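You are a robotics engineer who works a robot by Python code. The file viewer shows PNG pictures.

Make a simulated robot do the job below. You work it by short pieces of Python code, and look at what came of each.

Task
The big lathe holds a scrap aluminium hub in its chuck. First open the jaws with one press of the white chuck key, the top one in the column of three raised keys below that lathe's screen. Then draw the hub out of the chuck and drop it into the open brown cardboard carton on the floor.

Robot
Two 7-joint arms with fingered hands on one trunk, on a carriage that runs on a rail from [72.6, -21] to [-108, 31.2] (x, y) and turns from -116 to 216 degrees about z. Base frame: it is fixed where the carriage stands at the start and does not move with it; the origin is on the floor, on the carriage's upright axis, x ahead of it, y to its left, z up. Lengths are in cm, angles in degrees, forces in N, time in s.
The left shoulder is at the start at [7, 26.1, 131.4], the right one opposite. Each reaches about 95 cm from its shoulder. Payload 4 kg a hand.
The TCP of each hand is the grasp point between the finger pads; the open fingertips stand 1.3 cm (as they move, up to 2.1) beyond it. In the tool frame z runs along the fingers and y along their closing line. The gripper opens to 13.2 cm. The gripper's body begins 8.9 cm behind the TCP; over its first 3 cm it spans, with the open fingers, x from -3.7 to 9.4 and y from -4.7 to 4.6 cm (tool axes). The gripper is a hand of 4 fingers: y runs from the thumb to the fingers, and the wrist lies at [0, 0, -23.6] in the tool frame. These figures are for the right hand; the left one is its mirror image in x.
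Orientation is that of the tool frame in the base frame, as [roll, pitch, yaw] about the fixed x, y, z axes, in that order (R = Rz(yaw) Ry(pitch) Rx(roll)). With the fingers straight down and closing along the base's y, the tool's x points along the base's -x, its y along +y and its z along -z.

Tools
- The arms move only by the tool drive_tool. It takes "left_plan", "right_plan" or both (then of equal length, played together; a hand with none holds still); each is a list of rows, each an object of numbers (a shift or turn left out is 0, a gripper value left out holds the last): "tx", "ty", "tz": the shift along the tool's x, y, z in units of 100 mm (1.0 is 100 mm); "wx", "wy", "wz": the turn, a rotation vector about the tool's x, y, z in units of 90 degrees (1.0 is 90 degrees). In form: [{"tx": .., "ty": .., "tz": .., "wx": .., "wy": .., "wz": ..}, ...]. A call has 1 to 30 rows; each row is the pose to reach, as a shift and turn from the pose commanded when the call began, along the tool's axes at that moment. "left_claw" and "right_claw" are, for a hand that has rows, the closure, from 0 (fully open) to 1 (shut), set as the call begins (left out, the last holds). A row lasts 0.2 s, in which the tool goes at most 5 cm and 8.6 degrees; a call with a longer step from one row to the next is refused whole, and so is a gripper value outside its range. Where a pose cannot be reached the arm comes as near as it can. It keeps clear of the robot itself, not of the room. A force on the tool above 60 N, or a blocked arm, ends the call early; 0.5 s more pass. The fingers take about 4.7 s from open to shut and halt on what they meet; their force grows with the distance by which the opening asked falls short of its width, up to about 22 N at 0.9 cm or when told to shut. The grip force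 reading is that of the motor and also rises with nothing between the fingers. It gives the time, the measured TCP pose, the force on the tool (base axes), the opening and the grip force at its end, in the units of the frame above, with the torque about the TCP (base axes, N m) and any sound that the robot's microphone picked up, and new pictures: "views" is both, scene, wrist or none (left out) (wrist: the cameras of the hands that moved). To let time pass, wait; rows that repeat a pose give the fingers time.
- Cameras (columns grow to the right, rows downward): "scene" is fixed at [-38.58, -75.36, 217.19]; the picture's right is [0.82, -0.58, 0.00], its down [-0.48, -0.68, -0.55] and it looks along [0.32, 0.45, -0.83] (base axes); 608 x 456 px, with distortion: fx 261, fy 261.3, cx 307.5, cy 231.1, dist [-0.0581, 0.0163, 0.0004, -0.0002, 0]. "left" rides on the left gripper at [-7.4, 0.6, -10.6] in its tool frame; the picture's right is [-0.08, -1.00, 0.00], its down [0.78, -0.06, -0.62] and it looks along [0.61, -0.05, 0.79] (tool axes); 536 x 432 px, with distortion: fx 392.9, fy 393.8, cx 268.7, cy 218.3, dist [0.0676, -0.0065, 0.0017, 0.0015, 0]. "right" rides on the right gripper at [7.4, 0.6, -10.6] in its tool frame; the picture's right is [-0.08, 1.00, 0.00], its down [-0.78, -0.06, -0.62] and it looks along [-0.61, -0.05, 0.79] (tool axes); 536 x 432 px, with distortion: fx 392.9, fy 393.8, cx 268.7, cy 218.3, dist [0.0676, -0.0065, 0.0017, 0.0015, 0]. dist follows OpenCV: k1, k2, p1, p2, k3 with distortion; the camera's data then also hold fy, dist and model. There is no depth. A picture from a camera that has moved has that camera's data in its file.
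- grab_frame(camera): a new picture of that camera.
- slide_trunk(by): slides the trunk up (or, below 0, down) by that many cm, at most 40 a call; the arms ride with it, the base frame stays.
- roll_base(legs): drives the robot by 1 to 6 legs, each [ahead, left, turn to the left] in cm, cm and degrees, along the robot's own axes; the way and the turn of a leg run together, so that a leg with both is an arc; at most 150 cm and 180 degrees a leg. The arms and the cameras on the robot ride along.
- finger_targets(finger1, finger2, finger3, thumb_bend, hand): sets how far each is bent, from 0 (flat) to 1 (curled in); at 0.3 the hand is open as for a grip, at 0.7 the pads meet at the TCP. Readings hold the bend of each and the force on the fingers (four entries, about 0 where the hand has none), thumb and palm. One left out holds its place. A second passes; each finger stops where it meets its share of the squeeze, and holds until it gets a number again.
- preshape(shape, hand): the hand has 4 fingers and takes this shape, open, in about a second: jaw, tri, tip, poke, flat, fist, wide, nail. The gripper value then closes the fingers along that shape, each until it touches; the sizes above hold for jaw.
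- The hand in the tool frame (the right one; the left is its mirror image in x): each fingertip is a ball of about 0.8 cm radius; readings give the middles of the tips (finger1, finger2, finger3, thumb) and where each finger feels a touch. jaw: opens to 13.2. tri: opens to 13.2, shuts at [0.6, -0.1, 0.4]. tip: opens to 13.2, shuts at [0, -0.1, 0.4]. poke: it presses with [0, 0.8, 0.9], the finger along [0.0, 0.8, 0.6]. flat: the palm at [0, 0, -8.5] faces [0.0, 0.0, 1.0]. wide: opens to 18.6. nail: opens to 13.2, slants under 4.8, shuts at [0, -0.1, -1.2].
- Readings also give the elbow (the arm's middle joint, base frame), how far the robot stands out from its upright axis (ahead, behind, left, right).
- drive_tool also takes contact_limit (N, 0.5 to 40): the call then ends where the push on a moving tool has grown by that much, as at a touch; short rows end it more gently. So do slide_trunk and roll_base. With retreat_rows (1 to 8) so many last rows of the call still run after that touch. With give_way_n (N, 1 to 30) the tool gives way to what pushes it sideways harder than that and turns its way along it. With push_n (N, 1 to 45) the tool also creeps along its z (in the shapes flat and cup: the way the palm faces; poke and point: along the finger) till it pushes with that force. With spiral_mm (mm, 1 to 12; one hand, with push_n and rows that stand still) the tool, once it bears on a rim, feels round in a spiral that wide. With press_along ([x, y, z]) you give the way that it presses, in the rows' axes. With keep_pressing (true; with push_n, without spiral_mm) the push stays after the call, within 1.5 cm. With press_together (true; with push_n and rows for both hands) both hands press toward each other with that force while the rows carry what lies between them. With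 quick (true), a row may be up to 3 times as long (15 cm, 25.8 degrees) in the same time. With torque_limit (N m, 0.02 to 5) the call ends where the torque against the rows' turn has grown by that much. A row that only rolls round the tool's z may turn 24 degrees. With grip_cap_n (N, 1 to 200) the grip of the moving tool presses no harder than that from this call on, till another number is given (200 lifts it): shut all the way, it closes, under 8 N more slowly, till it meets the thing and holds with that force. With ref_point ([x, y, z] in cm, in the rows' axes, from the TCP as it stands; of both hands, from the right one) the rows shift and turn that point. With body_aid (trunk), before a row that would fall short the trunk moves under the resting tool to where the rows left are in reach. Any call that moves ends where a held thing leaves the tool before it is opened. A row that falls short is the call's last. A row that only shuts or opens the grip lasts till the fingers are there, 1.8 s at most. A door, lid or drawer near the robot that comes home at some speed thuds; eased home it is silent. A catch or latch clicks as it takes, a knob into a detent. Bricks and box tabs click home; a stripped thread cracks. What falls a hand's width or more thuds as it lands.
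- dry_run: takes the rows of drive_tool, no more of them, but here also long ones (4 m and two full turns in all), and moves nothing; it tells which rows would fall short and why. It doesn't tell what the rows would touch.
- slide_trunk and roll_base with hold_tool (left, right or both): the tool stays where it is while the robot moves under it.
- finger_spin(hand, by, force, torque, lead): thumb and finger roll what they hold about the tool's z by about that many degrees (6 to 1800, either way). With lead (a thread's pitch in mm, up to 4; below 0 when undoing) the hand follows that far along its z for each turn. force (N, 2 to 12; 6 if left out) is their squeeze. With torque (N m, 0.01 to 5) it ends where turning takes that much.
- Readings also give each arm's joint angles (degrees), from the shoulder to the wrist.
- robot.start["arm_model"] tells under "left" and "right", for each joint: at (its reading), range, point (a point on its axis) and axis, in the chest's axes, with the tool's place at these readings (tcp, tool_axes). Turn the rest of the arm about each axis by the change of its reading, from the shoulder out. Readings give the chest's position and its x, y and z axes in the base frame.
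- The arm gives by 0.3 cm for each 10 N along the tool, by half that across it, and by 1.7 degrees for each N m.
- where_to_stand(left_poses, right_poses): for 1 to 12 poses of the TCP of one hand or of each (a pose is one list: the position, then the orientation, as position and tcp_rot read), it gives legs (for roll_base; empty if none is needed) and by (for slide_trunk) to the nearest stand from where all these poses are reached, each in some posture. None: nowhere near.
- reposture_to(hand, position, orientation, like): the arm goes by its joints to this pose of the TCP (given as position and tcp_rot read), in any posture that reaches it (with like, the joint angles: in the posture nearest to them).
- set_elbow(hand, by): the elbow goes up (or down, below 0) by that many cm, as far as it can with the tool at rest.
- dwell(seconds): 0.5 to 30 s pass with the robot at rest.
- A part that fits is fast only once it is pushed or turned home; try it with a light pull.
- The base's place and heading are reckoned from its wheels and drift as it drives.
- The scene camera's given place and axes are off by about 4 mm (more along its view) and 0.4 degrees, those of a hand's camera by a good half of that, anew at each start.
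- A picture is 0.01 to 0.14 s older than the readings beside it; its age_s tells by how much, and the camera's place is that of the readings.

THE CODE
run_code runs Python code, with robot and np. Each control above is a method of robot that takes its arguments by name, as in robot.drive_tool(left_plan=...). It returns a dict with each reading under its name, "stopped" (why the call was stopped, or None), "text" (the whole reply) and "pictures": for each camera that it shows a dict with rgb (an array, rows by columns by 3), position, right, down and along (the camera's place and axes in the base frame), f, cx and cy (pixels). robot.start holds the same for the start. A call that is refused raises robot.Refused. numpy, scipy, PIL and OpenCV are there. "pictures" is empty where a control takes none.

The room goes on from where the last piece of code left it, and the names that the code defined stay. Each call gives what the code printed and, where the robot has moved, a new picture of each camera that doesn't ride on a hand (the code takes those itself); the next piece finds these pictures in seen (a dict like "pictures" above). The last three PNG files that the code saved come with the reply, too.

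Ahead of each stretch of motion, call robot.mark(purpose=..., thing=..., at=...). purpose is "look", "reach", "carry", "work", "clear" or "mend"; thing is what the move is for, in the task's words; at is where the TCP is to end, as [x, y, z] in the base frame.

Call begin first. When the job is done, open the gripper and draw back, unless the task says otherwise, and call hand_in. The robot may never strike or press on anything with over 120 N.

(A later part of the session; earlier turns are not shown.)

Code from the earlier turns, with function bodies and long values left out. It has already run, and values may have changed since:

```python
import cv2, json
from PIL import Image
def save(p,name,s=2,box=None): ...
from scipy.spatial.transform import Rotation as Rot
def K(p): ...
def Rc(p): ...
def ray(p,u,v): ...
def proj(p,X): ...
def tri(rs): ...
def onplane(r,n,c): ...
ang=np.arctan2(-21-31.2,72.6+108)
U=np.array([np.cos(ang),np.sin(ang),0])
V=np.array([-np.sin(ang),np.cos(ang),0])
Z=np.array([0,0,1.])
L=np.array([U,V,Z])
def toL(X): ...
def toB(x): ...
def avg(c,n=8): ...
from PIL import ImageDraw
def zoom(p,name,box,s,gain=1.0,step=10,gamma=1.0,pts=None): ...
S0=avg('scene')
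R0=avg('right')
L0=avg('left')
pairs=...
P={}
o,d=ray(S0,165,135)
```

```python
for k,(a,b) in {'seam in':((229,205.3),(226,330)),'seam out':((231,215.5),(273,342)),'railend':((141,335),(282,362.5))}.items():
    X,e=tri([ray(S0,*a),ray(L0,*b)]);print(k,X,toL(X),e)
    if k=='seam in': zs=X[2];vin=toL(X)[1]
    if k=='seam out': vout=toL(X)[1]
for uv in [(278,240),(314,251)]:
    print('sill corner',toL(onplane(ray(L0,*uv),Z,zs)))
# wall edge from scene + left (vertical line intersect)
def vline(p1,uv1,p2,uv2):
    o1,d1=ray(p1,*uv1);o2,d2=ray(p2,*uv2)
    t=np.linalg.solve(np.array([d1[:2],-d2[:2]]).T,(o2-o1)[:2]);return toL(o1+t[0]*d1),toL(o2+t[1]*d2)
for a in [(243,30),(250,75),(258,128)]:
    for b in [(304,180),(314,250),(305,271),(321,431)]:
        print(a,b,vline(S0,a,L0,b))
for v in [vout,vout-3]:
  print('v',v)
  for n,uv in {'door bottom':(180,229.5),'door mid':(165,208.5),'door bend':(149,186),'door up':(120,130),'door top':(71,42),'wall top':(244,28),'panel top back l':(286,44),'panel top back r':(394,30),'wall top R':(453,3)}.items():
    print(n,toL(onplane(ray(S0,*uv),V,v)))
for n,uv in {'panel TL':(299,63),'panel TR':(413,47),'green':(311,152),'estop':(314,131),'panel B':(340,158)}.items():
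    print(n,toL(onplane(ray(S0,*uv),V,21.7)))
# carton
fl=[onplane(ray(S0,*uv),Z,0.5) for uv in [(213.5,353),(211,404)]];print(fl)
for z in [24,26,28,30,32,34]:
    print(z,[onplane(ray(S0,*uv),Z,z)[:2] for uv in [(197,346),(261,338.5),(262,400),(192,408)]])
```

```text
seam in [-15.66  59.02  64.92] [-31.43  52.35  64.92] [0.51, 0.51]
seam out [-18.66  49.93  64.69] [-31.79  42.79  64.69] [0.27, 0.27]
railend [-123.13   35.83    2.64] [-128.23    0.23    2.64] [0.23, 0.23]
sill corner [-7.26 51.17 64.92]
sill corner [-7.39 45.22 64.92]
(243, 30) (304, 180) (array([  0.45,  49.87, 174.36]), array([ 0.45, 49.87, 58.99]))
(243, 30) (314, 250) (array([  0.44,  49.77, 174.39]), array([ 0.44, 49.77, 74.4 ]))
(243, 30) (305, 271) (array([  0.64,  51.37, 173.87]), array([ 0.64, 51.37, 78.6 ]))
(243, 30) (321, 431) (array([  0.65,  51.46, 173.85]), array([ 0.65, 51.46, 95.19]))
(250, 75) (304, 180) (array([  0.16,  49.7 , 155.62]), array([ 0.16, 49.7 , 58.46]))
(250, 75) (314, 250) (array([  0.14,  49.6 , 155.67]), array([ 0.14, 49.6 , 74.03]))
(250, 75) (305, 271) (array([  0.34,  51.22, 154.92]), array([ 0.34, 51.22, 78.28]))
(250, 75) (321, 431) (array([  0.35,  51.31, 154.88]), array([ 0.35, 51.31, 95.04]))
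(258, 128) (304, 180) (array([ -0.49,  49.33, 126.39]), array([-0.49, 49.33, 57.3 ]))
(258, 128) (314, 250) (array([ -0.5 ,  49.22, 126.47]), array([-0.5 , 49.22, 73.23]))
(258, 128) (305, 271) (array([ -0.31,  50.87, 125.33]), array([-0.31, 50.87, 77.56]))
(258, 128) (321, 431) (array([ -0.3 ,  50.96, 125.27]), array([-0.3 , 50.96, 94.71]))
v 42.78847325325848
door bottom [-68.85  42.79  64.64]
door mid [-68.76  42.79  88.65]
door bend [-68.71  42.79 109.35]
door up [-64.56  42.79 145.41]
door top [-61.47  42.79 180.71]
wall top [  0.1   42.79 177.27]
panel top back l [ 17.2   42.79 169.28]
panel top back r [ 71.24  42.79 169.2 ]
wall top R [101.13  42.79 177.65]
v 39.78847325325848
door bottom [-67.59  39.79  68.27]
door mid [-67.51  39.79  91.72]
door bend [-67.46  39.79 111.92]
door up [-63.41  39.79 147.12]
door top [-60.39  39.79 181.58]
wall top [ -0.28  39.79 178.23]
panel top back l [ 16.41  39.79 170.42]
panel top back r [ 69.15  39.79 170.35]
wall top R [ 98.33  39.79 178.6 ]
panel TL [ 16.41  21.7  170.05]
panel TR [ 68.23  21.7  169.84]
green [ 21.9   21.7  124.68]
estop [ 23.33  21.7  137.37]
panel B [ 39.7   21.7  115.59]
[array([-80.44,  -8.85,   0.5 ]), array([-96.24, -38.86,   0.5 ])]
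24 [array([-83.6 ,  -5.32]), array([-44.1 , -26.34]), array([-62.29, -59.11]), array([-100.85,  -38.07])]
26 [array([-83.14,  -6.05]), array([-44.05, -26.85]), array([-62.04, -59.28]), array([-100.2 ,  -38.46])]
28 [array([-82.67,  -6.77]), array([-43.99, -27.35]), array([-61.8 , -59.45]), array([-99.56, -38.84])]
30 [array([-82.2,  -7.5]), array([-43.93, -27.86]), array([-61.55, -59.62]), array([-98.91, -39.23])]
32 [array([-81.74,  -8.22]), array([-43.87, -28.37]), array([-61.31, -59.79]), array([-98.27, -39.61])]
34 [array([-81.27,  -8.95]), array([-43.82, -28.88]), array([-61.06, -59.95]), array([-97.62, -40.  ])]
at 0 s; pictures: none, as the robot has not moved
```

```python
from scipy.optimize import least_squares
AM=robot.start['arm_model']
def fk(h,q):
    m=AM[h];R=np.eye(3);t=np.zeros(3);pts=[]
    for i in range(7):
        p=np.array(m['point'][i]);a=np.array(m['axis'][i]);a=a/np.linalg.norm(a)
        pts.append(R@p+t)
        Ri=cv2.Rodrigues(a*np.radians(q[i]-m['at'][i]))[0]
        t=R@(p-Ri@p)+t;R=R@Ri
    T=Rot.from_matrix(np.array(m['tool_axes']).T).as_matrix()
    return R@np.array(m['tcp'])+t,R@T,np.array(pts)
def Rz(d): return Rot.from_euler('z',d,degrees=True).as_matrix()
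def chest(u,head,z=131.4): return U*u+Z*z,Rz(head)
def fkw(h,q,ch):
    p,R,pts=fk(h,q);c,C=ch;return C@p+c,C@R,pts@C.T+c
def ik(h,p,R,ch,q0,w=0.002):
    rg=np.array(AM[h]['range']);q0=np.clip(np.array(q0,float),rg[:,0]+.01,rg[:,1]-.01)
    def f(q):
        a,B,_=fkw(h,q,ch)
        return np.r_[a-p,20*cv2.Rodrigues(R.T@B)[0][:,0],w*(q-q0)]
    s=least_squares(f,q0,bounds=(rg[:,0],rg[:,1]),max_nfev=60)
    r=f(s.x);return s.x,np.linalg.norm(r[:3]),np.degrees(np.linalg.norm(r[3:6])/20)
def RR(rpy): return Rot.from_euler('xyz',rpy,degrees=True).as_matrix()
def rpy(R): return Rot.from_matrix(R).as_euler('xyz',degrees=True)
def frame(z,y):
    z=np.array(z,float);z/=np.linalg.norm(z);y=np.array(y,float);y=y-z*(y@z);y/=np.linalg.norm(y);return np.array([np.cross(y,z),y,z]).T
for e in [2,10,20,30,45,60,90,125,144]:
    q=np.array(AM['left']['at']);q[3]=e;_,_,pts=fk('left',q);print(e,np.linalg.norm(pts[5]-pts[1]))
for n,uv in {'t1':(209,58),'t2':(214,72),'t3':(219,98),'t4':(224,107),'t5':(236,115),'face':(226,85),'lamp':(102,65),'chuckface top':(143,122),'chuckface bot':(153,152),'chuck back':(122,133)}.items():
    print(n,[toL(onplane(ray(S0,*uv),V,v)) for v in (80,95,110,125)])
ch0=chest(0,0)
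pp=[]
for h in ['left','right']:
    p,R,pts=fkw(h,robot.start[h+'_joint angles'],ch0);print(p,rpy(R));pp+=list(proj(S0,np.r_[pts,[p]]))
zoom(S0,'a.png',(200,30,430,310),4,gamma=0.7,step=20,pts=pp)
```

```text
2 70.8066826609878
10 71.40841086075937
20 71.67298264060759
30 71.3940840529183
45 69.96256488762643
60 67.33882732175864
90 58.716730173269454
125 43.70241788136481
144 33.79386784975633
t1 [array([-16.58,  80.  , 154.07]), array([-16.62,  95.  , 148.26]), array([-16.66, 110.  , 142.46]), array([-16.71, 125.  , 136.65])]
t2 [array([-15.98,  80.  , 146.59]), array([-15.97,  95.  , 140.1 ]), array([-15.95, 110.  , 133.61]), array([-15.94, 125.  , 127.12])]
t3 [array([-17.23,  80.  , 131.41]), array([-17.33,  95.  , 123.53]), array([-17.43, 110.  , 115.64]), array([-17.53, 125.  , 107.75])]
t4 [array([-15.76,  80.  , 125.18]), array([-15.72,  95.  , 116.71]), array([-15.69, 110.  , 108.25]), array([-15.65, 125.  ,  99.79])]
t5 [array([ -9.63,  80.  , 118.24]), array([ -9.04,  95.  , 109.14]), array([ -8.44, 110.  , 100.04]), array([ -7.84, 125.  ,  90.94])]
face [array([-11.22,  80.  , 138.31]), array([-10.77,  95.  , 131.05]), array([-10.31, 110.  , 123.8 ]), array([ -9.86, 125.  , 116.55])]
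lamp [array([-68.19,  80.  , 159.04]), array([-72.98,  95.  , 153.69]), array([-77.76, 110.  , 148.34]), array([-82.55, 125.  , 142.99])]
chuckface top [array([-64.55,  80.  , 126.11]), array([-69.01,  95.  , 117.74]), array([-73.46, 110.  , 109.36]), array([-77.91, 125.  , 100.98])]
chuckface bot [array([-68.66,  80.  , 104.59]), array([-73.49,  95.  ,  94.23]), array([-78.32, 110.  ,  83.88]), array([-83.15, 125.  ,  73.52])]
chuck back [array([-78.88,  80.  , 122.09]), array([-84.65,  95.  , 113.34]), array([-90.42, 110.  , 104.6 ]), array([-96.19, 125.  ,  95.85])]
[38.38 54.92 98.75] [-179.96    0.03  179.97]
[ 40.98   1.25 147.46] [179.94   0.06 179.88]
at 0 s; pictures: a.png
```

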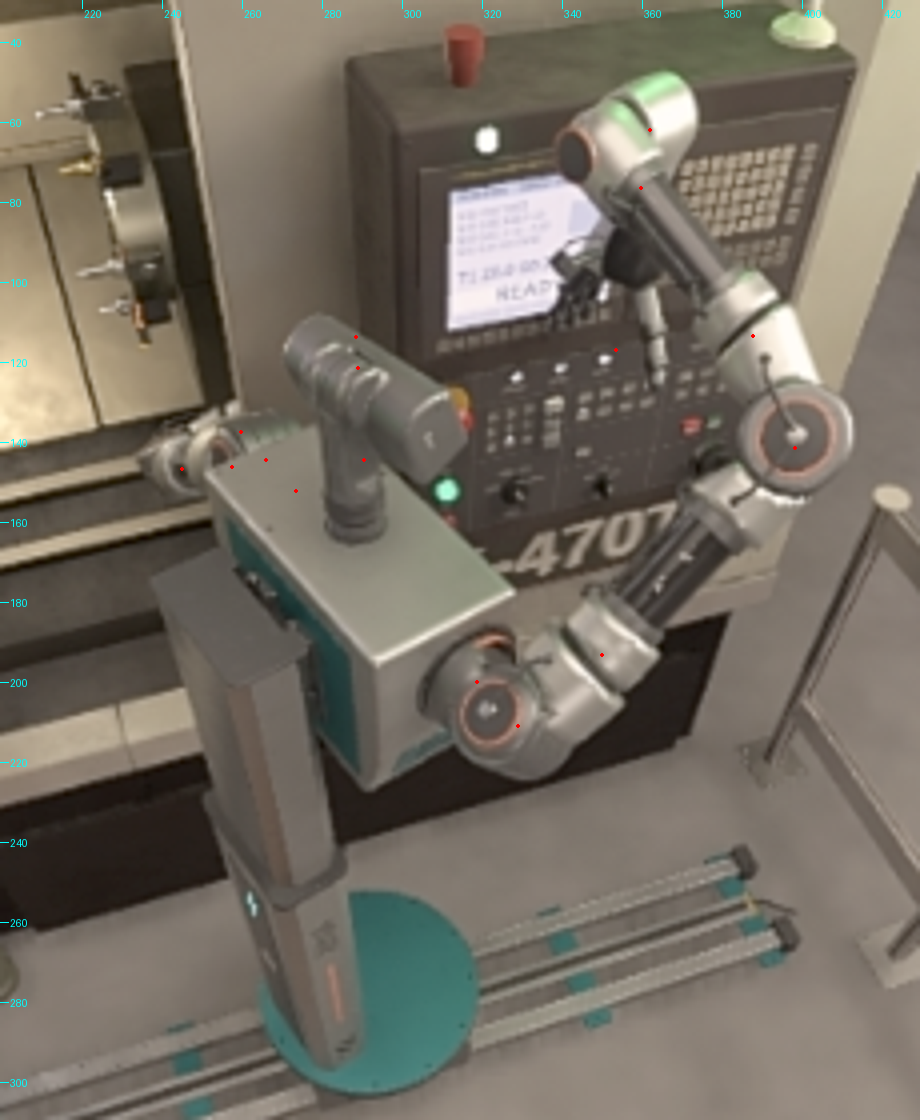

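```python
rng=np.random.default_rng(0)
def margin(h,q):
    rg=np.array(AM[h]['range']);return np.min(np.minimum(q-rg[:,0],rg[:,1]-q))
def ikbest(h,p,R,ch,seeds):
    out=[]
    for q0 in seeds:
        q,e,a=ik(h,p,R,ch,q0)
        out.append((q,e,a))
    return out
qL0=np.array(robot.start['left_joint angles']);qR0=np.array(robot.start['right_joint angles'])
hub=toB([-60,94,106])
for u,head,z in [(-30,0,131.4),(-38,0,131.4),(-38,0,118)]:
  ch=chest(u,head,z);print('== stand',u,head,z)
  for name,R in {'ax y+V':frame(-U,V),'ax y+Z':frame(-U,Z),'ax y-Z':frame(-U,-Z),'ax y-V':frame(-U,-V),'d30 y+Z':frame(-U*.866+V*.5,Z),'d30 y-Z':frame(-U*.866+V*.5,-Z),'d30 y+V':frame(-U*.866+V*.5,V),'d60 y+Z':frame(-U*.5+V*.866,Z),'top45':frame(-U-Z,V)}.items():
    q,e,a=ik('left',hub,R,ch,qL0);_,_,pts=fkw('left',q,ch)
    print(name,q.round(0),round(e,1),round(a,1),'elbow',toL(pts[3]).round(0))
  for t in [0,20,37,53]:
    R=frame(V*np.cos(np.radians(t))-Z*np.sin(np.radians(t)),Z)
    q,e,a=ik('right',P['chuck']-V*1.3,R,ch,qR0);_,_,pts=fkw('right',q,ch)
    print('press',t,q.round(0),round(e,1),round(a,1),'elbow',toL(pts[3]).round(0))
for t in [0,20,37,53]:
    R=frame(V*np.cos(np.radians(t))-Z*np.sin(np.radians(t)),Z)
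    q,e,a=ik('right',P['chuck']-V*4,R,ch0,qR0);_,_,pts=fkw('right',q,ch0)
    print('press here',t,q.round(0),round(e,1),round(a,1),'elbow',toL(pts[3]).round(0))
```

```text
== stand -30 0 131.4
ax y+V [ 22.  72. -91.  21.  64. -90.  36.] 0.1 0.3 elbow [-35.  62. 118.]
ax y+Z [ 21.  72. -90.  21.  64. -90. 126.] 0.1 0.3 elbow [-35.  62. 118.]
ax y-Z [ 22.  72. -92.  22.  65. -90. -54.] 0.1 0.3 elbow [-35.  62. 118.]
ax y-V [ 15.  45.  78.  42. -90. -75. 172.] 2.6 13.0 elbow [-32.  56. 108.]
d30 y+Z [-66.  62.  29.  71.   3. -92. 130.] 0.0 0.0 elbow [-53.  56. 122.]
d30 y-Z [-50. 105. -53.  81.  57. -69.  -8.] 0.0 0.0 elbow [-34.  64. 135.]
d30 y+V [-66.  62.  29.  71.   4. -92.  40.] 0.0 0.0 elbow [-53.  56. 122.]
d60 y+Z [-66.  40.  45.  80. -35. -61. 126.] 0.0 0.0 elbow [-61.  45. 118.]
top45 [-55.  72.  52.  49.  43. -96.  21.] 0.0 0.0 elbow [-47.  60. 124.]
press 0 [ 69.  30. -49.  98. 105. -35. -26.] 0.0 0.0 elbow [ 19. -30. 121.]
press 20 [ 84.  31. -60.  94. 102. -49. -15.] 0.0 0.0 elbow [ 21. -30. 129.]
press 37 [ 95.  26. -66.  87. 103. -64. -12.] 0.0 0.0 elbow [ 21. -27. 136.]
press 53 [103.  18. -72.  75. 105. -78. -12.] 0.0 0.0 elbow [ 20. -22. 141.]
== stand -38 0 131.4
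ax y+V [ 32.  69. -87.  21.  53. -98.  35.] 0.0 0.2 elbow [-39.  62. 118.]
ax y+Z [ 31.  68. -86.  21.  52. -98. 124.] 0.0 0.2 elbow [-39.  62. 117.]
ax y-Z [-66.  98.  -5.  62.  72. -95. -35.] 2.1 7.0 elbow [-43.  64. 131.]
ax y-V [ 21.  42.  69.  43. -90. -82. 172.] 2.7 13.1 elbow [-36.  56. 108.]
d30 y+Z [ -57.   68.   22.   74.    7. -101.  130.] 0.0 0.0 elbow [-57.  58. 122.]
d30 y-Z [-46. 105. -43.  83.  56. -81. -15.] 0.0 0.0 elbow [-42.  64. 135.]
d30 y+V [ -66.   72.   22.   76.   15. -100.   46.] 0.0 0.0 elbow [-56.  59. 125.]
d60 y+Z [-66.  47.  39.  86. -28. -73. 125.] 0.0 0.0 elbow [-66.  49. 119.]
top45 [ -44.   75.   42.   55.   43. -103.   27.] 0.0 0.0 elbow [-52.  61. 124.]
press 0 [ 73.  23. -44.  76. 115. -47. -44.] 0.0 0.0 elbow [ 12. -26. 123.]
press 20 [ 87.  23. -58.  71. 111. -56. -33.] 0.0 0.0 elbow [ 13. -25. 131.]
press 37 [ 98.  18. -66.  61. 109. -69. -29.] 0.0 0.0 elbow [ 13. -21. 137.]
press 53 [106.   6. -73.  42. 108. -83. -33.] 0.0 0.0 elbow [ 11. -14. 142.]
== stand -38 0 118
ax y+V [ -43.   86.   10.   51.   34. -115.   30.] 0.0 0.0 elbow [-48.  63. 114.]
ax y+Z [ -13.   76.    4.   44.    4. -115.  107.] 0.0 0.0 elbow [-48.  62. 109.]
ax y-Z [ -47.   87.   13.   51.   35. -115.  -59.] 0.0 0.0 elbow [-48.  63. 115.]
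ax y-V [ 26.  53.  60.  39. -89. -90. 172.] 0.7 3.4 elbow [-37.  60. 100.]
d30 y+Z [ -63.   61.   52.   84.   -7. -104.  106.] 0.0 0.0 elbow [-61.  56. 109.]
d30 y-Z [ -66.   62.   52.   84.   -5. -104.  -72.] 0.0 0.0 elbow [-61.  56. 110.]
d30 y+V [ -66.   62.   52.   84.   -5. -104.   18.] 0.0 0.0 elbow [-61.  56. 110.]
d60 y+Z [-66.  42.  61.  99. -23. -71. 100.] 0.0 0.0 elbow [-68.  47. 106.]
top45 [ -55.   79.   69.   55.   33. -115.   15.] 0.0 0.0 elbow [-52.  62. 115.]
press 0 [ 88.  21. -45.  68. 116. -51. -36.] 0.0 0.0 elbow [ 13. -24. 119.]
press 20 [102.  17. -56.  54. 115. -66. -32.] 0.0 0.0 elbow [ 12. -21. 127.]
press 37 [112.  -1. -45.  22.  95. -88. -41.] 0.1 0.3 elbow [  7. -11. 134.]
press 53 [116.  -4. -52.  21.  90. -93. -37.] 1.7 5.7 elbow [  6.  -9. 136.]
press here 0 [ 85.  44. -92. 144.  -6. -26.  90.] 0.0 0.0 elbow [ 48. -38. 129.]
press here 20 [  48.  -16.  -22.  144.   56. -115.   17.] 1.4 3.3 elbow [ 38.  -5. 110.]
press here 37 [ 84.  25. -51. 142.  80. -78.  43.] 0.0 0.0 elbow [ 51. -26. 130.]
press here 53 [102.  24. -61. 132.  98. -78.  41.] 0.0 0.0 elbow [ 50. -26. 140.]
at 0 s; pictures: none, as the robot has not moved
```

```python
S0=avg('scene',30)
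def sharp(p,box,s,name,amt=1.5,gamma=0.8):
    a=p['rgb'][box[1]:box[3],box[0]:box[2]].astype(np.float32)/255
    a=cv2.resize(a,None,fx=s,fy=s,interpolation=cv2.INTER_LANCZOS4)
    a=a+amt*(a-cv2.GaussianBlur(a,(0,0),s*0.8))
    Image.fromarray((np.clip(a,0,1)**gamma*255).astype(np.uint8)).save(name)
sharp(S0,(115,110,180,165),12,'a.png')
sharp(S0,(300,60,370,120),12,'b.png',gamma=1.5)
```

```text
at 0 s; pictures: a.png, b.png
```

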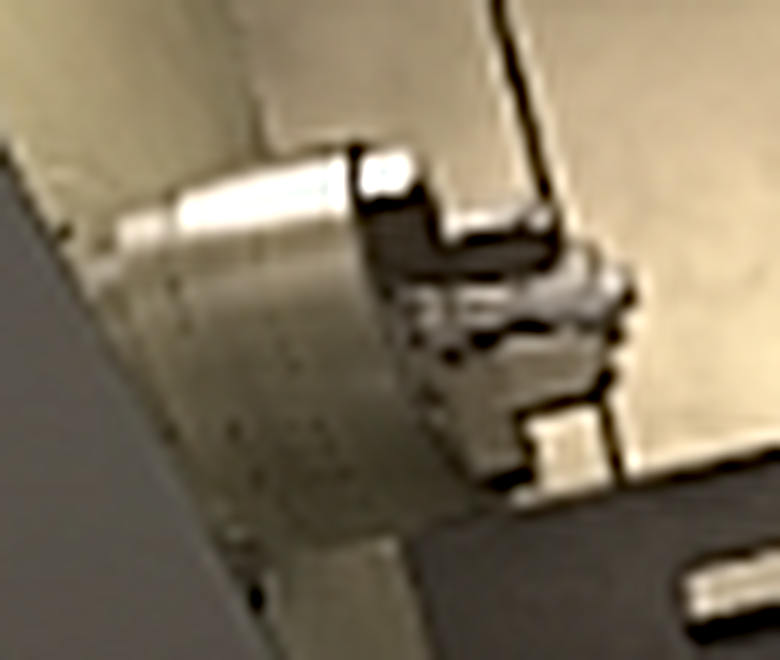

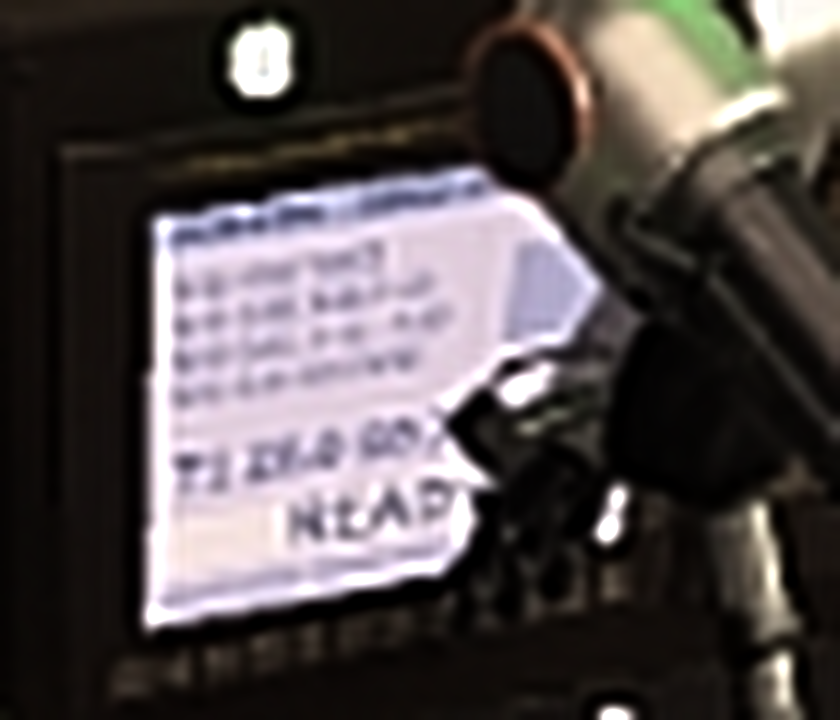

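```python
robot.mark(purpose='reach',thing='white chuck key',at=[float(x) for x in P['chuck']-V*3])
ST=robot.preshape(shape='poke',hand='right')
print(ST['text'])
R1=avg('right',4);S1=avg('scene',4)
zoom(R1,'a.png',(0,0,536,432),2,gamma=0.6,step=50)
zoom(S1,'b.png',(310,70,390,150),10,gamma=0.6)
```

```text
clock: 1.6
left_position: [38.32, 55.04, 98.83]
left_tcp_rot: [180.0, 0.0, 179.9]
left_force: [-1.2, 0.4, 0.8]
left_ft_torque: [-0.01, 0.01, 0.05]
left_finger_gap: 13.19
left_grasp_force: 0.0
left_shape: jaw
left_bend: [0.3, 0.3, 0.3, 0.3]
left_finger forces: [0.1, 0.1, 0.0, 0.1, 0.0, 0.0]
left_fingertips: [[-2.29, 7.45, 0.5], [-0.01, 7.28, 0.53], [2.29, 7.36, 0.57], [0.04, -7.51, 0.39]]
left_joint angles: [-10.0, 54.3, 18.6, 125.3, 62.9, -113.9, 110.3]
left_elbow: [6.46, 56.76, 110.16]
right_position: [40.9, 1.33, 147.54]
right_tcp_rot: [179.9, 0.0, 179.9]
right_force: [0.2, -0.5, -0.4]
right_ft_torque: [-0.02, 0.0, -0.01]
right_finger_gap: 0.0
right_grasp_force: 0.0
right_shape: poke
right_bend: [0.81, 0.77, 0.81, 0.88]
right_finger forces: [0.1, 0.1, 0.0, 0.1, 0.1, 0.1]
right_fingertips: [[2.19, 0.91, -3.12], [-0.09, 1.27, -2.77], [-2.28, 0.93, -3.05], [0.04, 0.14, 0.37]]
right_joint angles: [127.6, 8.3, -66.0, 87.7, 130.4, -115.2, 7.2]
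right_elbow: [35.67, -28.97, 155.46]
trunk travel left (down, up): [-79.1, 14.9]
robot x, y, heading: [0.23, 0.3, -0.1]
stands out: [96.2, 131.5, 65.0, 38.5]
chest position: [-0.0, -0.03, 131.4]
chest axes: [[1.0, 0.0, 0.0], [0.0, 1.0, 0.0], [0.0, 0.0, 1.0]]
at 2 s; pictures: scene, a.png, b.png
```

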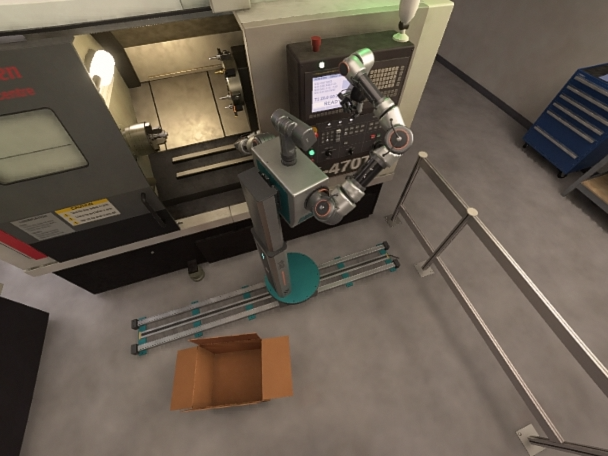

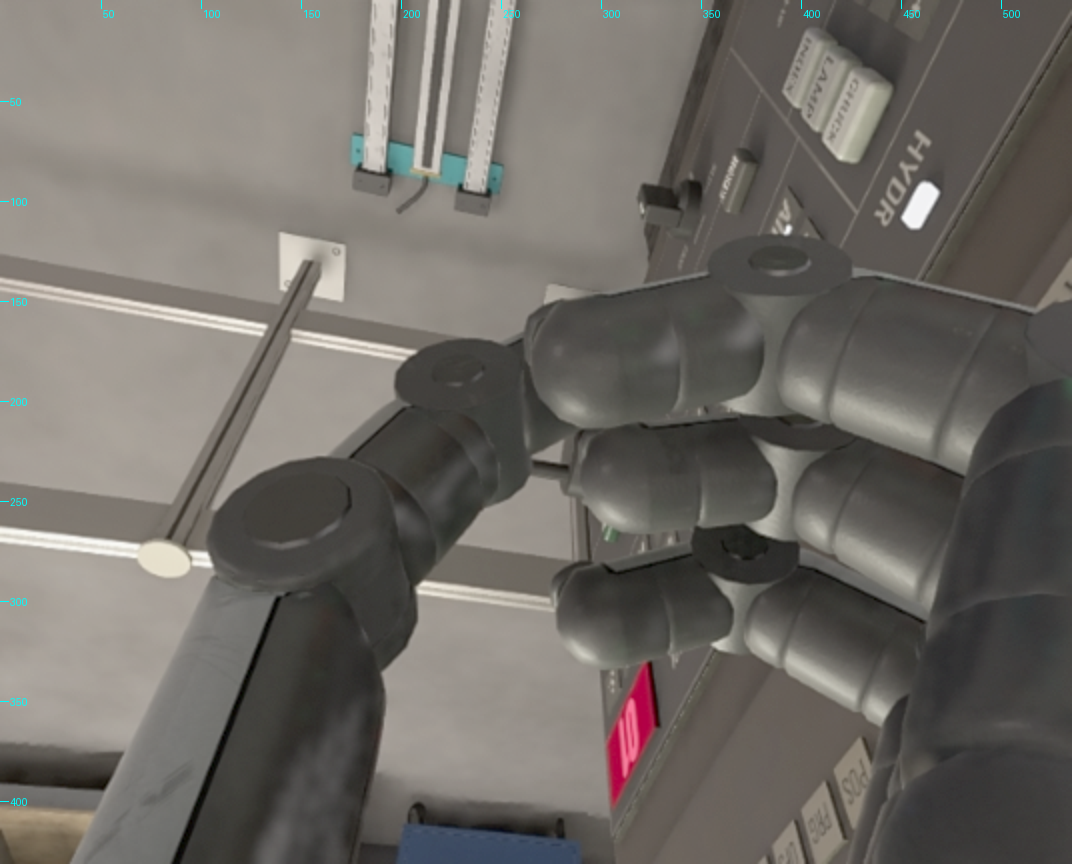

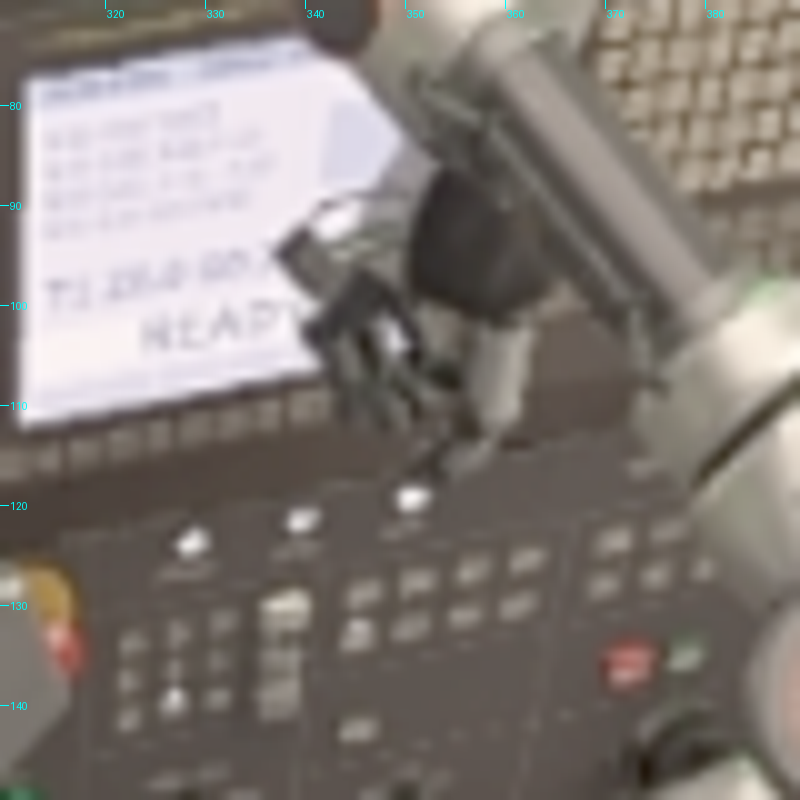

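```python
from scipy.spatial.transform import Slerp
def ikm(h,p,R,ch,q0):
    # IK drawn toward mid range
    rg=np.array(AM[h]['range']);mid=rg.mean(1);half=(rg[:,1]-rg[:,0])/2
    q0=np.clip(np.array(q0,float),rg[:,0]+.01,rg[:,1]-.01)
    def f(q):
        a,B,_=fkw(h,q,ch)
        return np.r_[a-p,20*cv2.Rodrigues(R.T@B)[0][:,0],0.3*((q-mid)/half)**3]
    s=least_squares(f,q0,bounds=(rg[:,0],rg[:,1]),max_nfev=80)
    r=f(s.x);return s.x,np.linalg.norm(r[:3]),np.degrees(np.linalg.norm(r[3:6])/20)
def RG(a): return frame(-U*np.cos(np.radians(a))+V*np.sin(np.radians(a)),Z)
def RP(t): return frame(V*np.cos(np.radians(t))-Z*np.sin(np.radians(t)),Z)
for u,head,z in [(-24,-4,131.4),(-28,-4,131.4),(-24,-4,120),(-28,-4,120),(-32,-4,120)]:
  ch=chest(u,head,z);print('== stand',u,head,z)
  for name,p,R in [('pre',toB([-48,88,106]),RG(20)),('g0',hub,RG(0)),('g10',hub,RG(10)),('pull10',hub+12*U,RG(10))]:
    q,e,a=ikm('left',p,R,ch,[-20,70,10,60,10,-100,110]);_,_,pts=fkw('left',q,ch)
    print(name,q.round(0),round(e,1),round(a,1),'elbow',toL(pts[3]).round(0))
  q,e,a=ikm('right',P['chuck']-V*1.3,RP(12),ch,qR0);_,_,pts=fkw('right',q,ch)
  print('press',q.round(0),round(e,1),round(a,1),'elbow',toL(pts[3]).round(0))
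help(robot.roll_base)
```

```text
== stand -24 -4 131.4
pre [  4.  28.  79.  66. -87. -67.  85.] 0.0 0.0 elbow [-24.  47. 100.]
g0 [  3.  75. -98.  21.  88. -77. 127.] 0.5 1.6 elbow [-30.  61. 118.]
g10 [-12.  54.  66.  23. -62. -75. 107.] 0.0 0.0 elbow [-32.  57. 112.]
pull10 [  9.  48.  72.  31. -88. -79. 101.] 0.0 0.0 elbow [-24.  57. 109.]
press [ 71.  25. -50. 106.  88. -47.  -7.] 0.0 0.0 elbow [ 24. -30. 122.]
== stand -28 -4 131.4
pre [  9.  27.  77.  67. -91. -69.  85.] 0.0 0.0 elbow [-25.  47. 100.]
g0 [  12.   74. -102.   21.   85.  -82.  127.] 0.2 0.7 elbow [-32.  62. 118.]
g10 [ -3.  51.  73.  27. -76. -75. 104.] 0.0 0.0 elbow [-33.  57. 110.]
pull10 [ 15.  46.  70.  31. -92. -82. 101.] 0.0 0.0 elbow [-26.  57. 109.]
press [ 72.  22. -46.  97.  93. -51. -15.] 0.0 0.0 elbow [ 20. -28. 122.]
== stand -24 -4 120
pre [ 12.  33.  81.  77. -87. -64.  66.] 0.0 0.0 elbow [-21.  51.  91.]
g0 [-14.  66.  61.  19. -51. -85.  99.] 0.0 0.0 elbow [-32.  61. 107.]
g10 [ -5.  53.  86.  41. -81. -71.  86.] 0.0 0.0 elbow [-31.  58. 100.]
pull10 [ 15.  48.  77.  47. -94. -76.  83.] 0.0 0.0 elbow [-22.  58.  99.]
press [ 84.  22. -47.  99.  94. -53.  -3.] 0.0 0.0 elbow [ 25. -28. 118.]
== stand -28 -4 120
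pre [ 16.  31.  78.  78. -91. -66.  67.] 0.0 0.0 elbow [-22.  50.  91.]
g0 [  4.  63.  76.  23. -82. -84.  95.] 0.0 0.0 elbow [-32.  61. 106.]
g10 [  2.  52.  83.  44. -85. -72.  84.] 0.0 0.0 elbow [-32.  58.  99.]
pull10 [ 21.  47.  74.  47. -97. -78.  83.] 0.0 0.0 elbow [-24.  58.  99.]
press [ 85.  19. -45.  89.  97. -56. -11.] 0.0 0.0 elbow [ 22. -26. 119.]
== stand -32 -4 120
pre [ 20.  30.  75.  77. -95. -68.  68.] 0.0 0.0 elbow [-24.  50.  91.]
g0 [ 13.  60.  76.  26. -91. -85.  93.] 0.0 0.0 elbow [-33.  61. 105.]
g10 [  9.  50.  80.  46. -90. -74.  83.] 0.0 0.0 elbow [-33.  58.  99.]
pull10 [  26.   46.   71.   46. -101.  -80.   84.] 0.0 0.0 elbow [-25.  57.  99.]
press [ 86.  16. -43.  78. 100. -60. -20.] 0.0 0.0 elbow [ 18. -24. 120.]
Help on function call in module __main__:

call(**given)
at 2 s; pictures: none, as the robot has not moved
```

```python
d=-29*U
ST=robot.roll_base(legs=[[float(d[0]),float(d[1]),0.0]])
print(ST['text'])
S1=avg('scene',6);L1=avg('left',3);R1=avg('right',6)
zoom(S1,'a.png',(90,0,420,300),3.6,gamma=0.7,step=20)
zoom(L1,'b.png',(0,0,536,432),2,gamma=0.7,step=50)
zoom(R1,'c.png',(0,0,536,432),2,gamma=0.7,step=50)
```

```text
clock: 4.2
left_position: [10.62, 62.95, 98.74]
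left_tcp_rot: [180.0, 0.0, 179.8]
left_force: [0.5, -0.7, 0.0]
left_ft_torque: [0.04, -0.02, 0.01]
left_finger_gap: 13.19
left_grasp_force: 0.1
left_shape: jaw
left_bend: [0.3, 0.3, 0.3, 0.3]
left_finger forces: [0.0, 0.0, 0.0, 0.0, 0.1, 0.1]
left_fingertips: [[-2.29, 7.45, 0.5], [-0.01, 7.28, 0.53], [2.29, 7.36, 0.57], [0.04, -7.51, 0.39]]
left_joint angles: [-10.0, 54.3, 18.6, 125.3, 62.9, -113.9, 110.3]
left_elbow: [-21.47, 65.11, 110.21]
right_position: [12.95, 9.3, 147.4]
right_tcp_rot: [179.9, 0.0, 179.8]
right_force: [0.1, 0.4, 0.9]
right_ft_torque: [-0.02, 0.0, 0.02]
right_finger_gap: 0.0
right_grasp_force: 0.1
right_shape: poke
right_bend: [0.81, 0.8, 0.81, 0.34]
right_finger forces: [0.1, 0.0, 0.0, 0.0, 0.0, 0.1]
right_fingertips: [[2.32, 1.04, -3.31], [0.0, 1.24, -3.25], [-2.26, 1.07, -3.36], [0.02, 0.14, 0.36]]
right_joint angles: [127.6, 8.3, -66.0, 87.7, 130.4, -115.2, 7.2]
right_elbow: [7.75, -20.77, 155.41]
trunk travel left (down, up): [-79.1, 14.9]
robot x, y, heading: [-28.12, 8.06, -0.1]
stands out: [124.2, 103.7, 65.0, 46.3]
chest position: [-27.92, 8.07, 131.33]
chest axes: [[1.0, -0.0025, -0.0001], [0.0025, 1.0, 0.0], [0.0001, 0.0, 1.0]]
at 4 s; pictures: scene, a.png, b.png, c.png
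```

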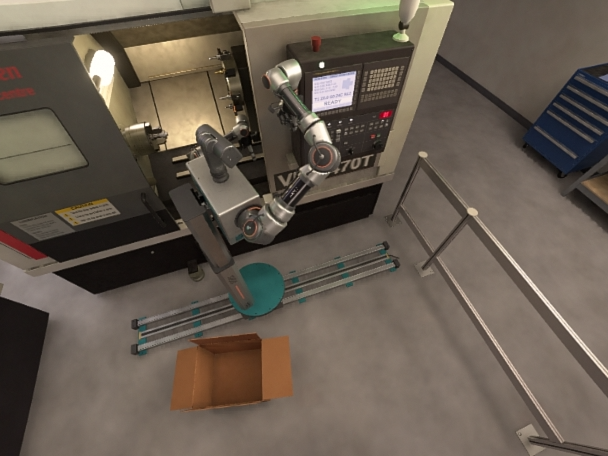

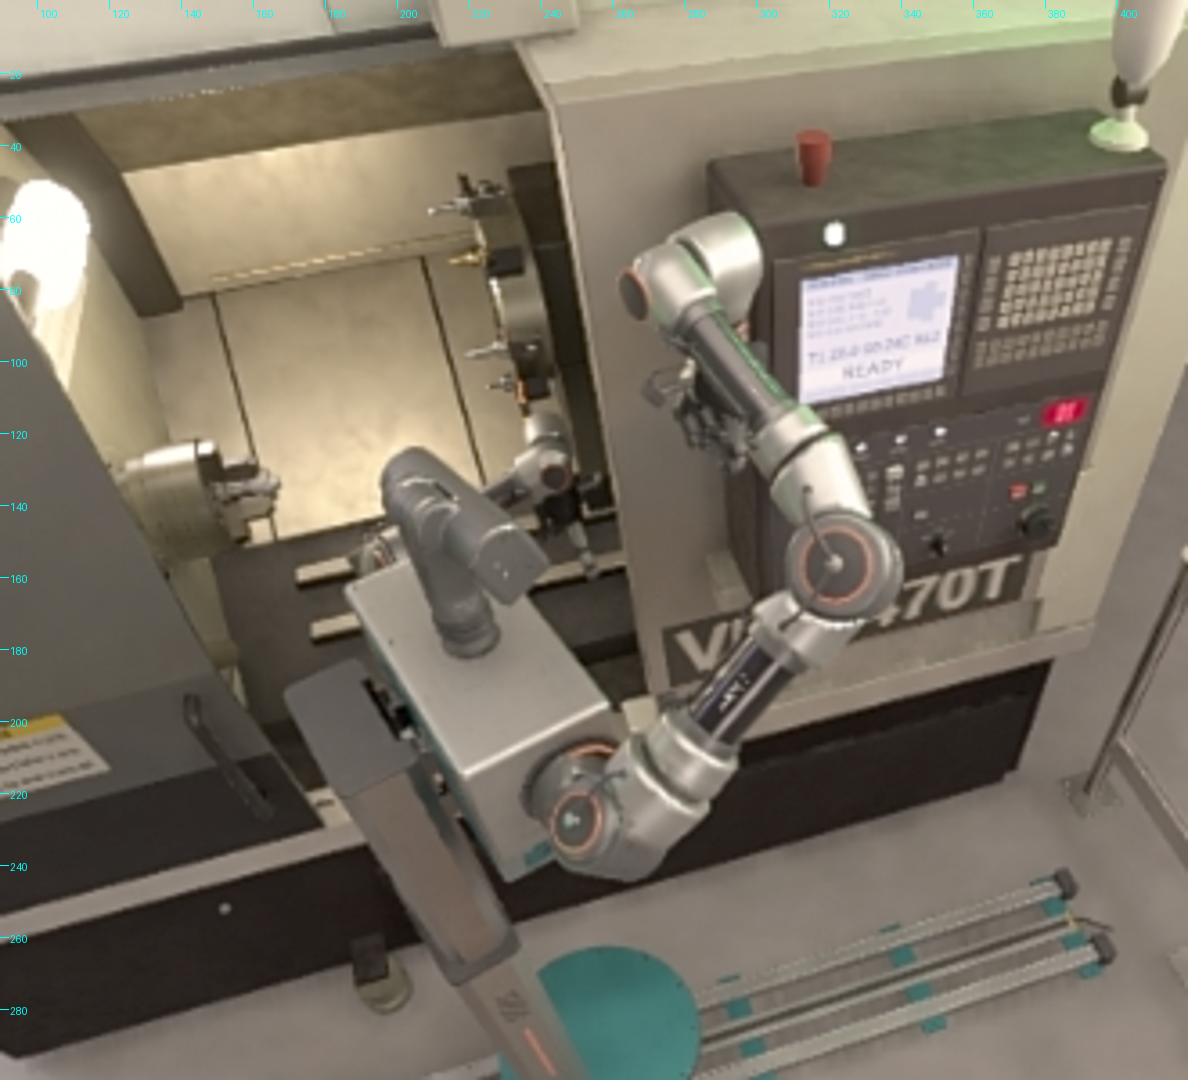

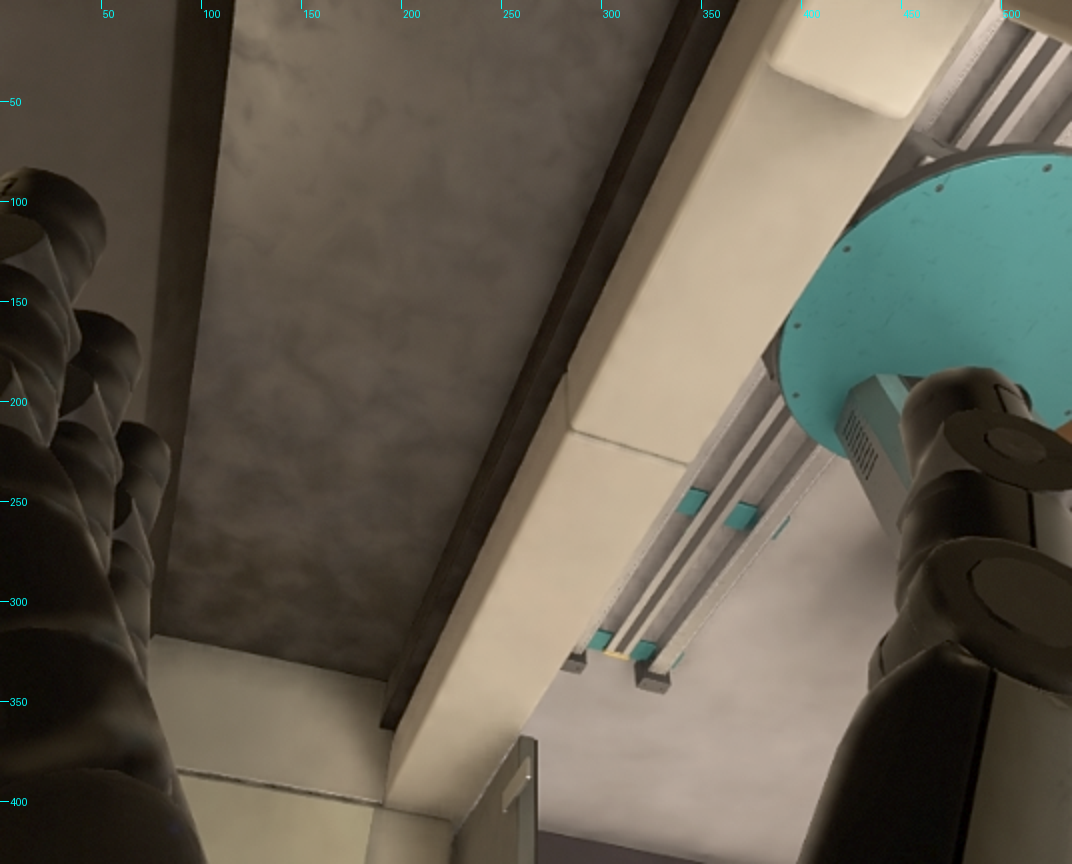

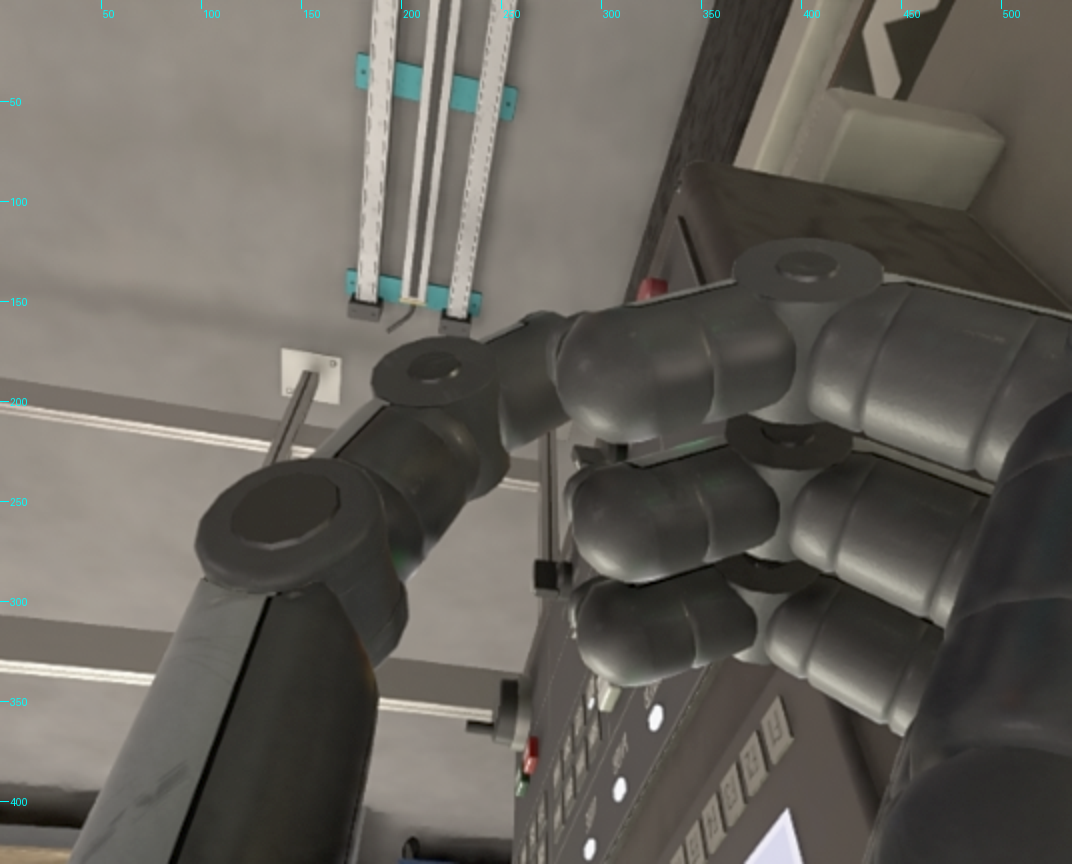

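```python
def uline(p1,uv1,p2,uv2):
    o1,d1=[toL(x) for x in ray(p1,*uv1)];o2,d2=[toL(x) for x in ray(p2,*uv2)]
    t=np.linalg.solve(np.array([d1[1:],-d2[1:]]).T,(o2-o1)[1:]);return o1+t[0]*d1,o2+t[1]*d2
print('bed top edge',uline(S0,(200,191),L1,(87,50)))
print('bed low edge',uline(S0,(200,197.5),L1,(111,50)))
print('door bottom',toL(tri([ray(S0,180,229.5),ray(L1,268,370)])[0]))
print('pan corner',toL(tri([ray(L0,168,397),ray(L1,193,341)])[0]))
def pose(h,st=None):
    st=st or ST;return np.array(st[h+'_position'],float),RR(st[h+'_tcp_rot'])
def chnow(): return np.array(ST['chest position'],float),np.array(ST['chest axes'],float).T
def rows_from(p0,R0_,poses):
    out=[]
    for p,R in poses:
        t=R0_.T@(p-p0)/10;w=Rot.from_matrix(R0_.T@R).as_rotvec(degrees=True)/90
        out.append(dict(tx=float(t[0]),ty=float(t[1]),tz=float(t[2]),wx=float(w[0]),wy=float(w[1]),wz=float(w[2])))
    return out
def ease(n,k=0.2):
    t=(np.arange(n)+.5)/n;v=np.minimum(1,np.minimum(t,1-t)/k+0.15);s=np.cumsum(v);return s/s[-1]
def bez(ps,s):
    ps=[np.array(p,float) for p in ps]
    while len(ps)>1: ps=[a*(1-s)+b*s for a,b in zip(ps[:-1],ps[1:])]
    return ps[0]
def slerp(A,B,s): return A@Rot.from_rotvec(Rot.from_matrix(A.T@B).as_rotvec()*s).as_matrix()
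def rbez(Rs,s):
    while len(Rs)>1: Rs=[slerp(a,b,s) for a,b in zip(Rs[:-1],Rs[1:])]
    return Rs[0]
def path(ps,Rs,n,k=0.2): return [(bez(ps,s),rbez(Rs,s)) for s in ease(n,k)]
def steps(p0,R0_,poses):
    a=[(p0,R0_)]+poses
    return max(np.linalg.norm(x[0]-y[0]) for x,y in zip(a[:-1],a[1:])),max(np.degrees(Rot.from_matrix(x[1].T@y[1]).magnitude()) for x,y in zip(a[:-1],a[1:]))
def trace(h,poses,ch,q,every=2):
    q=np.array(q,float)
    for i,(p,R) in enumerate(poses):
        q,e,a=ik(h,p,R,ch,q,w=0.01);_,_,pts=fkw(h,q,ch)
        if i%every==0 or i==len(poses)-1: print(i,q.round(0),round(e,1),round(a,1),'tcp',toL(p).round(0),'wr',toL(pts[5]).round(0),'el',toL(pts[3]).round(0))
    return q
dz=-12
ch=chnow();ch=(ch[0]+Z*dz,ch[1])
pl,Rl=pose('left');pr,Rr=pose('right');pl=pl+Z*dz;pr=pr+Z*dz
n=18
PL=path([pl,toB([-30,70,92]),toB([-46,85,106])],[Rl,RG(20)],n)
PR=path([pr,toB([24,9,135]),toB([36.4,12,134.9])],[Rr,RP(12)],n)
print(steps(pl,Rl,PL),steps(pr,Rr,PR))
trace('left',PL,ch,ST['left_joint angles']);trace('right',PR,ch,ST['right_joint angles'])
```

```text
bed top edge (array([-52.77,  82.12,  58.05]), array([-21.46,  82.12,  58.05]))
bed low edge (array([-54.93,  81.01,  51.96]), array([-22.76,  81.01,  51.96]))
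door bottom [-68.18  41.4   66.03]
pan corner [-90.91  53.65  47.45]
(np.float64(3.287030087429896), np.float64(6.618630735836471)) (np.float64(1.8361019117610093), np.float64(5.1465057203650595))
0 [ -11.   55.   19.  126.   62. -115.  111.] 0.0 0.0 tcp [-8. 64. 87.] wr [ -8.  63. 111.] el [-39.  57.  98.]
2 [ -21.   60.   24.  130.   61. -115.  117.] 0.0 0.0 tcp [-12.  65.  88.] wr [ -9.  62. 111.] el [-42.  58. 102.]
4 [ -40.   67.   34.  133.   60. -115.  125.] 0.0 0.0 tcp [-18.  67.  90.] wr [-11.  61. 112.] el [-45.  59. 108.]
6 [ -66.   71.   52.  134.   58. -115.  132.] 0.0 0.0 tcp [-23.  69.  92.] wr [-13.  61. 111.] el [-47.  60. 114.]
8 [ -66.   63.   51.  133.   42. -115.  125.] 2.2 8.1 tcp [-28.  72.  94.] wr [-17.  63. 110.] el [-51.  57. 112.]
10 [ -66.   56.   50.  130.   24. -115.  117.] 3.1 13.3 tcp [-33.  75.  97.] wr [-22.  64. 109.] el [-54.  53. 110.]
12 [ -66.   52.   50.  124.    9. -115.  111.] 3.3 14.9 tcp [-38.  78. 100.] wr [-25.  66. 108.] el [-56.  52. 109.]
14 [ -17.   40.   42.   98.  -45. -115.   70.] 0.0 0.1 tcp [-42.  82. 103.] wr [-21.  72. 107.] el [-42.  50.  93.]
16 [ -19.   44.   45.   89.  -48. -111.   76.] 0.0 0.0 tcp [-45.  84. 105.] wr [-23.  76. 106.] el [-43.  52.  95.]
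17 [ -19.   45.   45.   87.  -48. -111.   77.] 0.0 0.0 tcp [-46.  85. 106.] wr [-24.  77. 106.] el [-43.  52.  95.]
0 [ 127.    9.  -66.   88.  130. -114.    7.] 0.0 0.0 tcp [ 10.  12. 135.] wr [ 10.  12. 159.] el [ 14. -18. 143.]
2 [ 124.   14.  -65.   91.  127. -110.    6.] 0.0 0.0 tcp [ 13.  12. 135.] wr [ 13.   8. 159.] el [ 15. -21. 141.]
4 [ 120.   21.  -63.   94.  123. -103.    3.] 0.0 0.0 tcp [ 17.  11. 135.] wr [ 17.   4. 158.] el [ 17. -25. 139.]
6 [115.  26. -61.  96. 119. -95.   1.] 0.0 0.0 tcp [ 20.  11. 135.] wr [ 21.  -1. 156.] el [ 18. -28. 136.]
8 [110.  31. -58.  98. 116. -87.  -2.] 0.0 0.0 tcp [ 24.  11. 135.] wr [ 25.  -4. 153.] el [ 19. -31. 132.]
10 [105.  34. -56.  99. 114. -79.  -5.] 0.0 0.0 tcp [ 27.  11. 135.] wr [ 28.  -7. 150.] el [ 20. -33. 129.]
12 [ 99.  37. -54.  98. 112. -70.  -8.] 0.0 0.0 tcp [ 30.  11. 135.] wr [ 31.  -9. 147.] el [ 20. -34. 126.]
14 [ 93.  38. -51.  97. 111. -61. -11.] 0.0 0.0 tcp [ 34.  11. 135.] wr [ 34. -11. 143.] el [ 20. -35. 123.]
16 [ 89.  37. -49.  96. 111. -55. -14.] 0.0 0.0 tcp [ 36.  12. 135.] wr [ 36. -11. 140.] el [ 20. -35. 121.]
17 [ 88.  37. -49.  96. 111. -53. -14.] 0.0 0.0 tcp [ 36.  12. 135.] wr [ 36. -11. 140.] el [ 20. -34. 120.]
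at 4 s; pictures: none, as the robot has not moved
```

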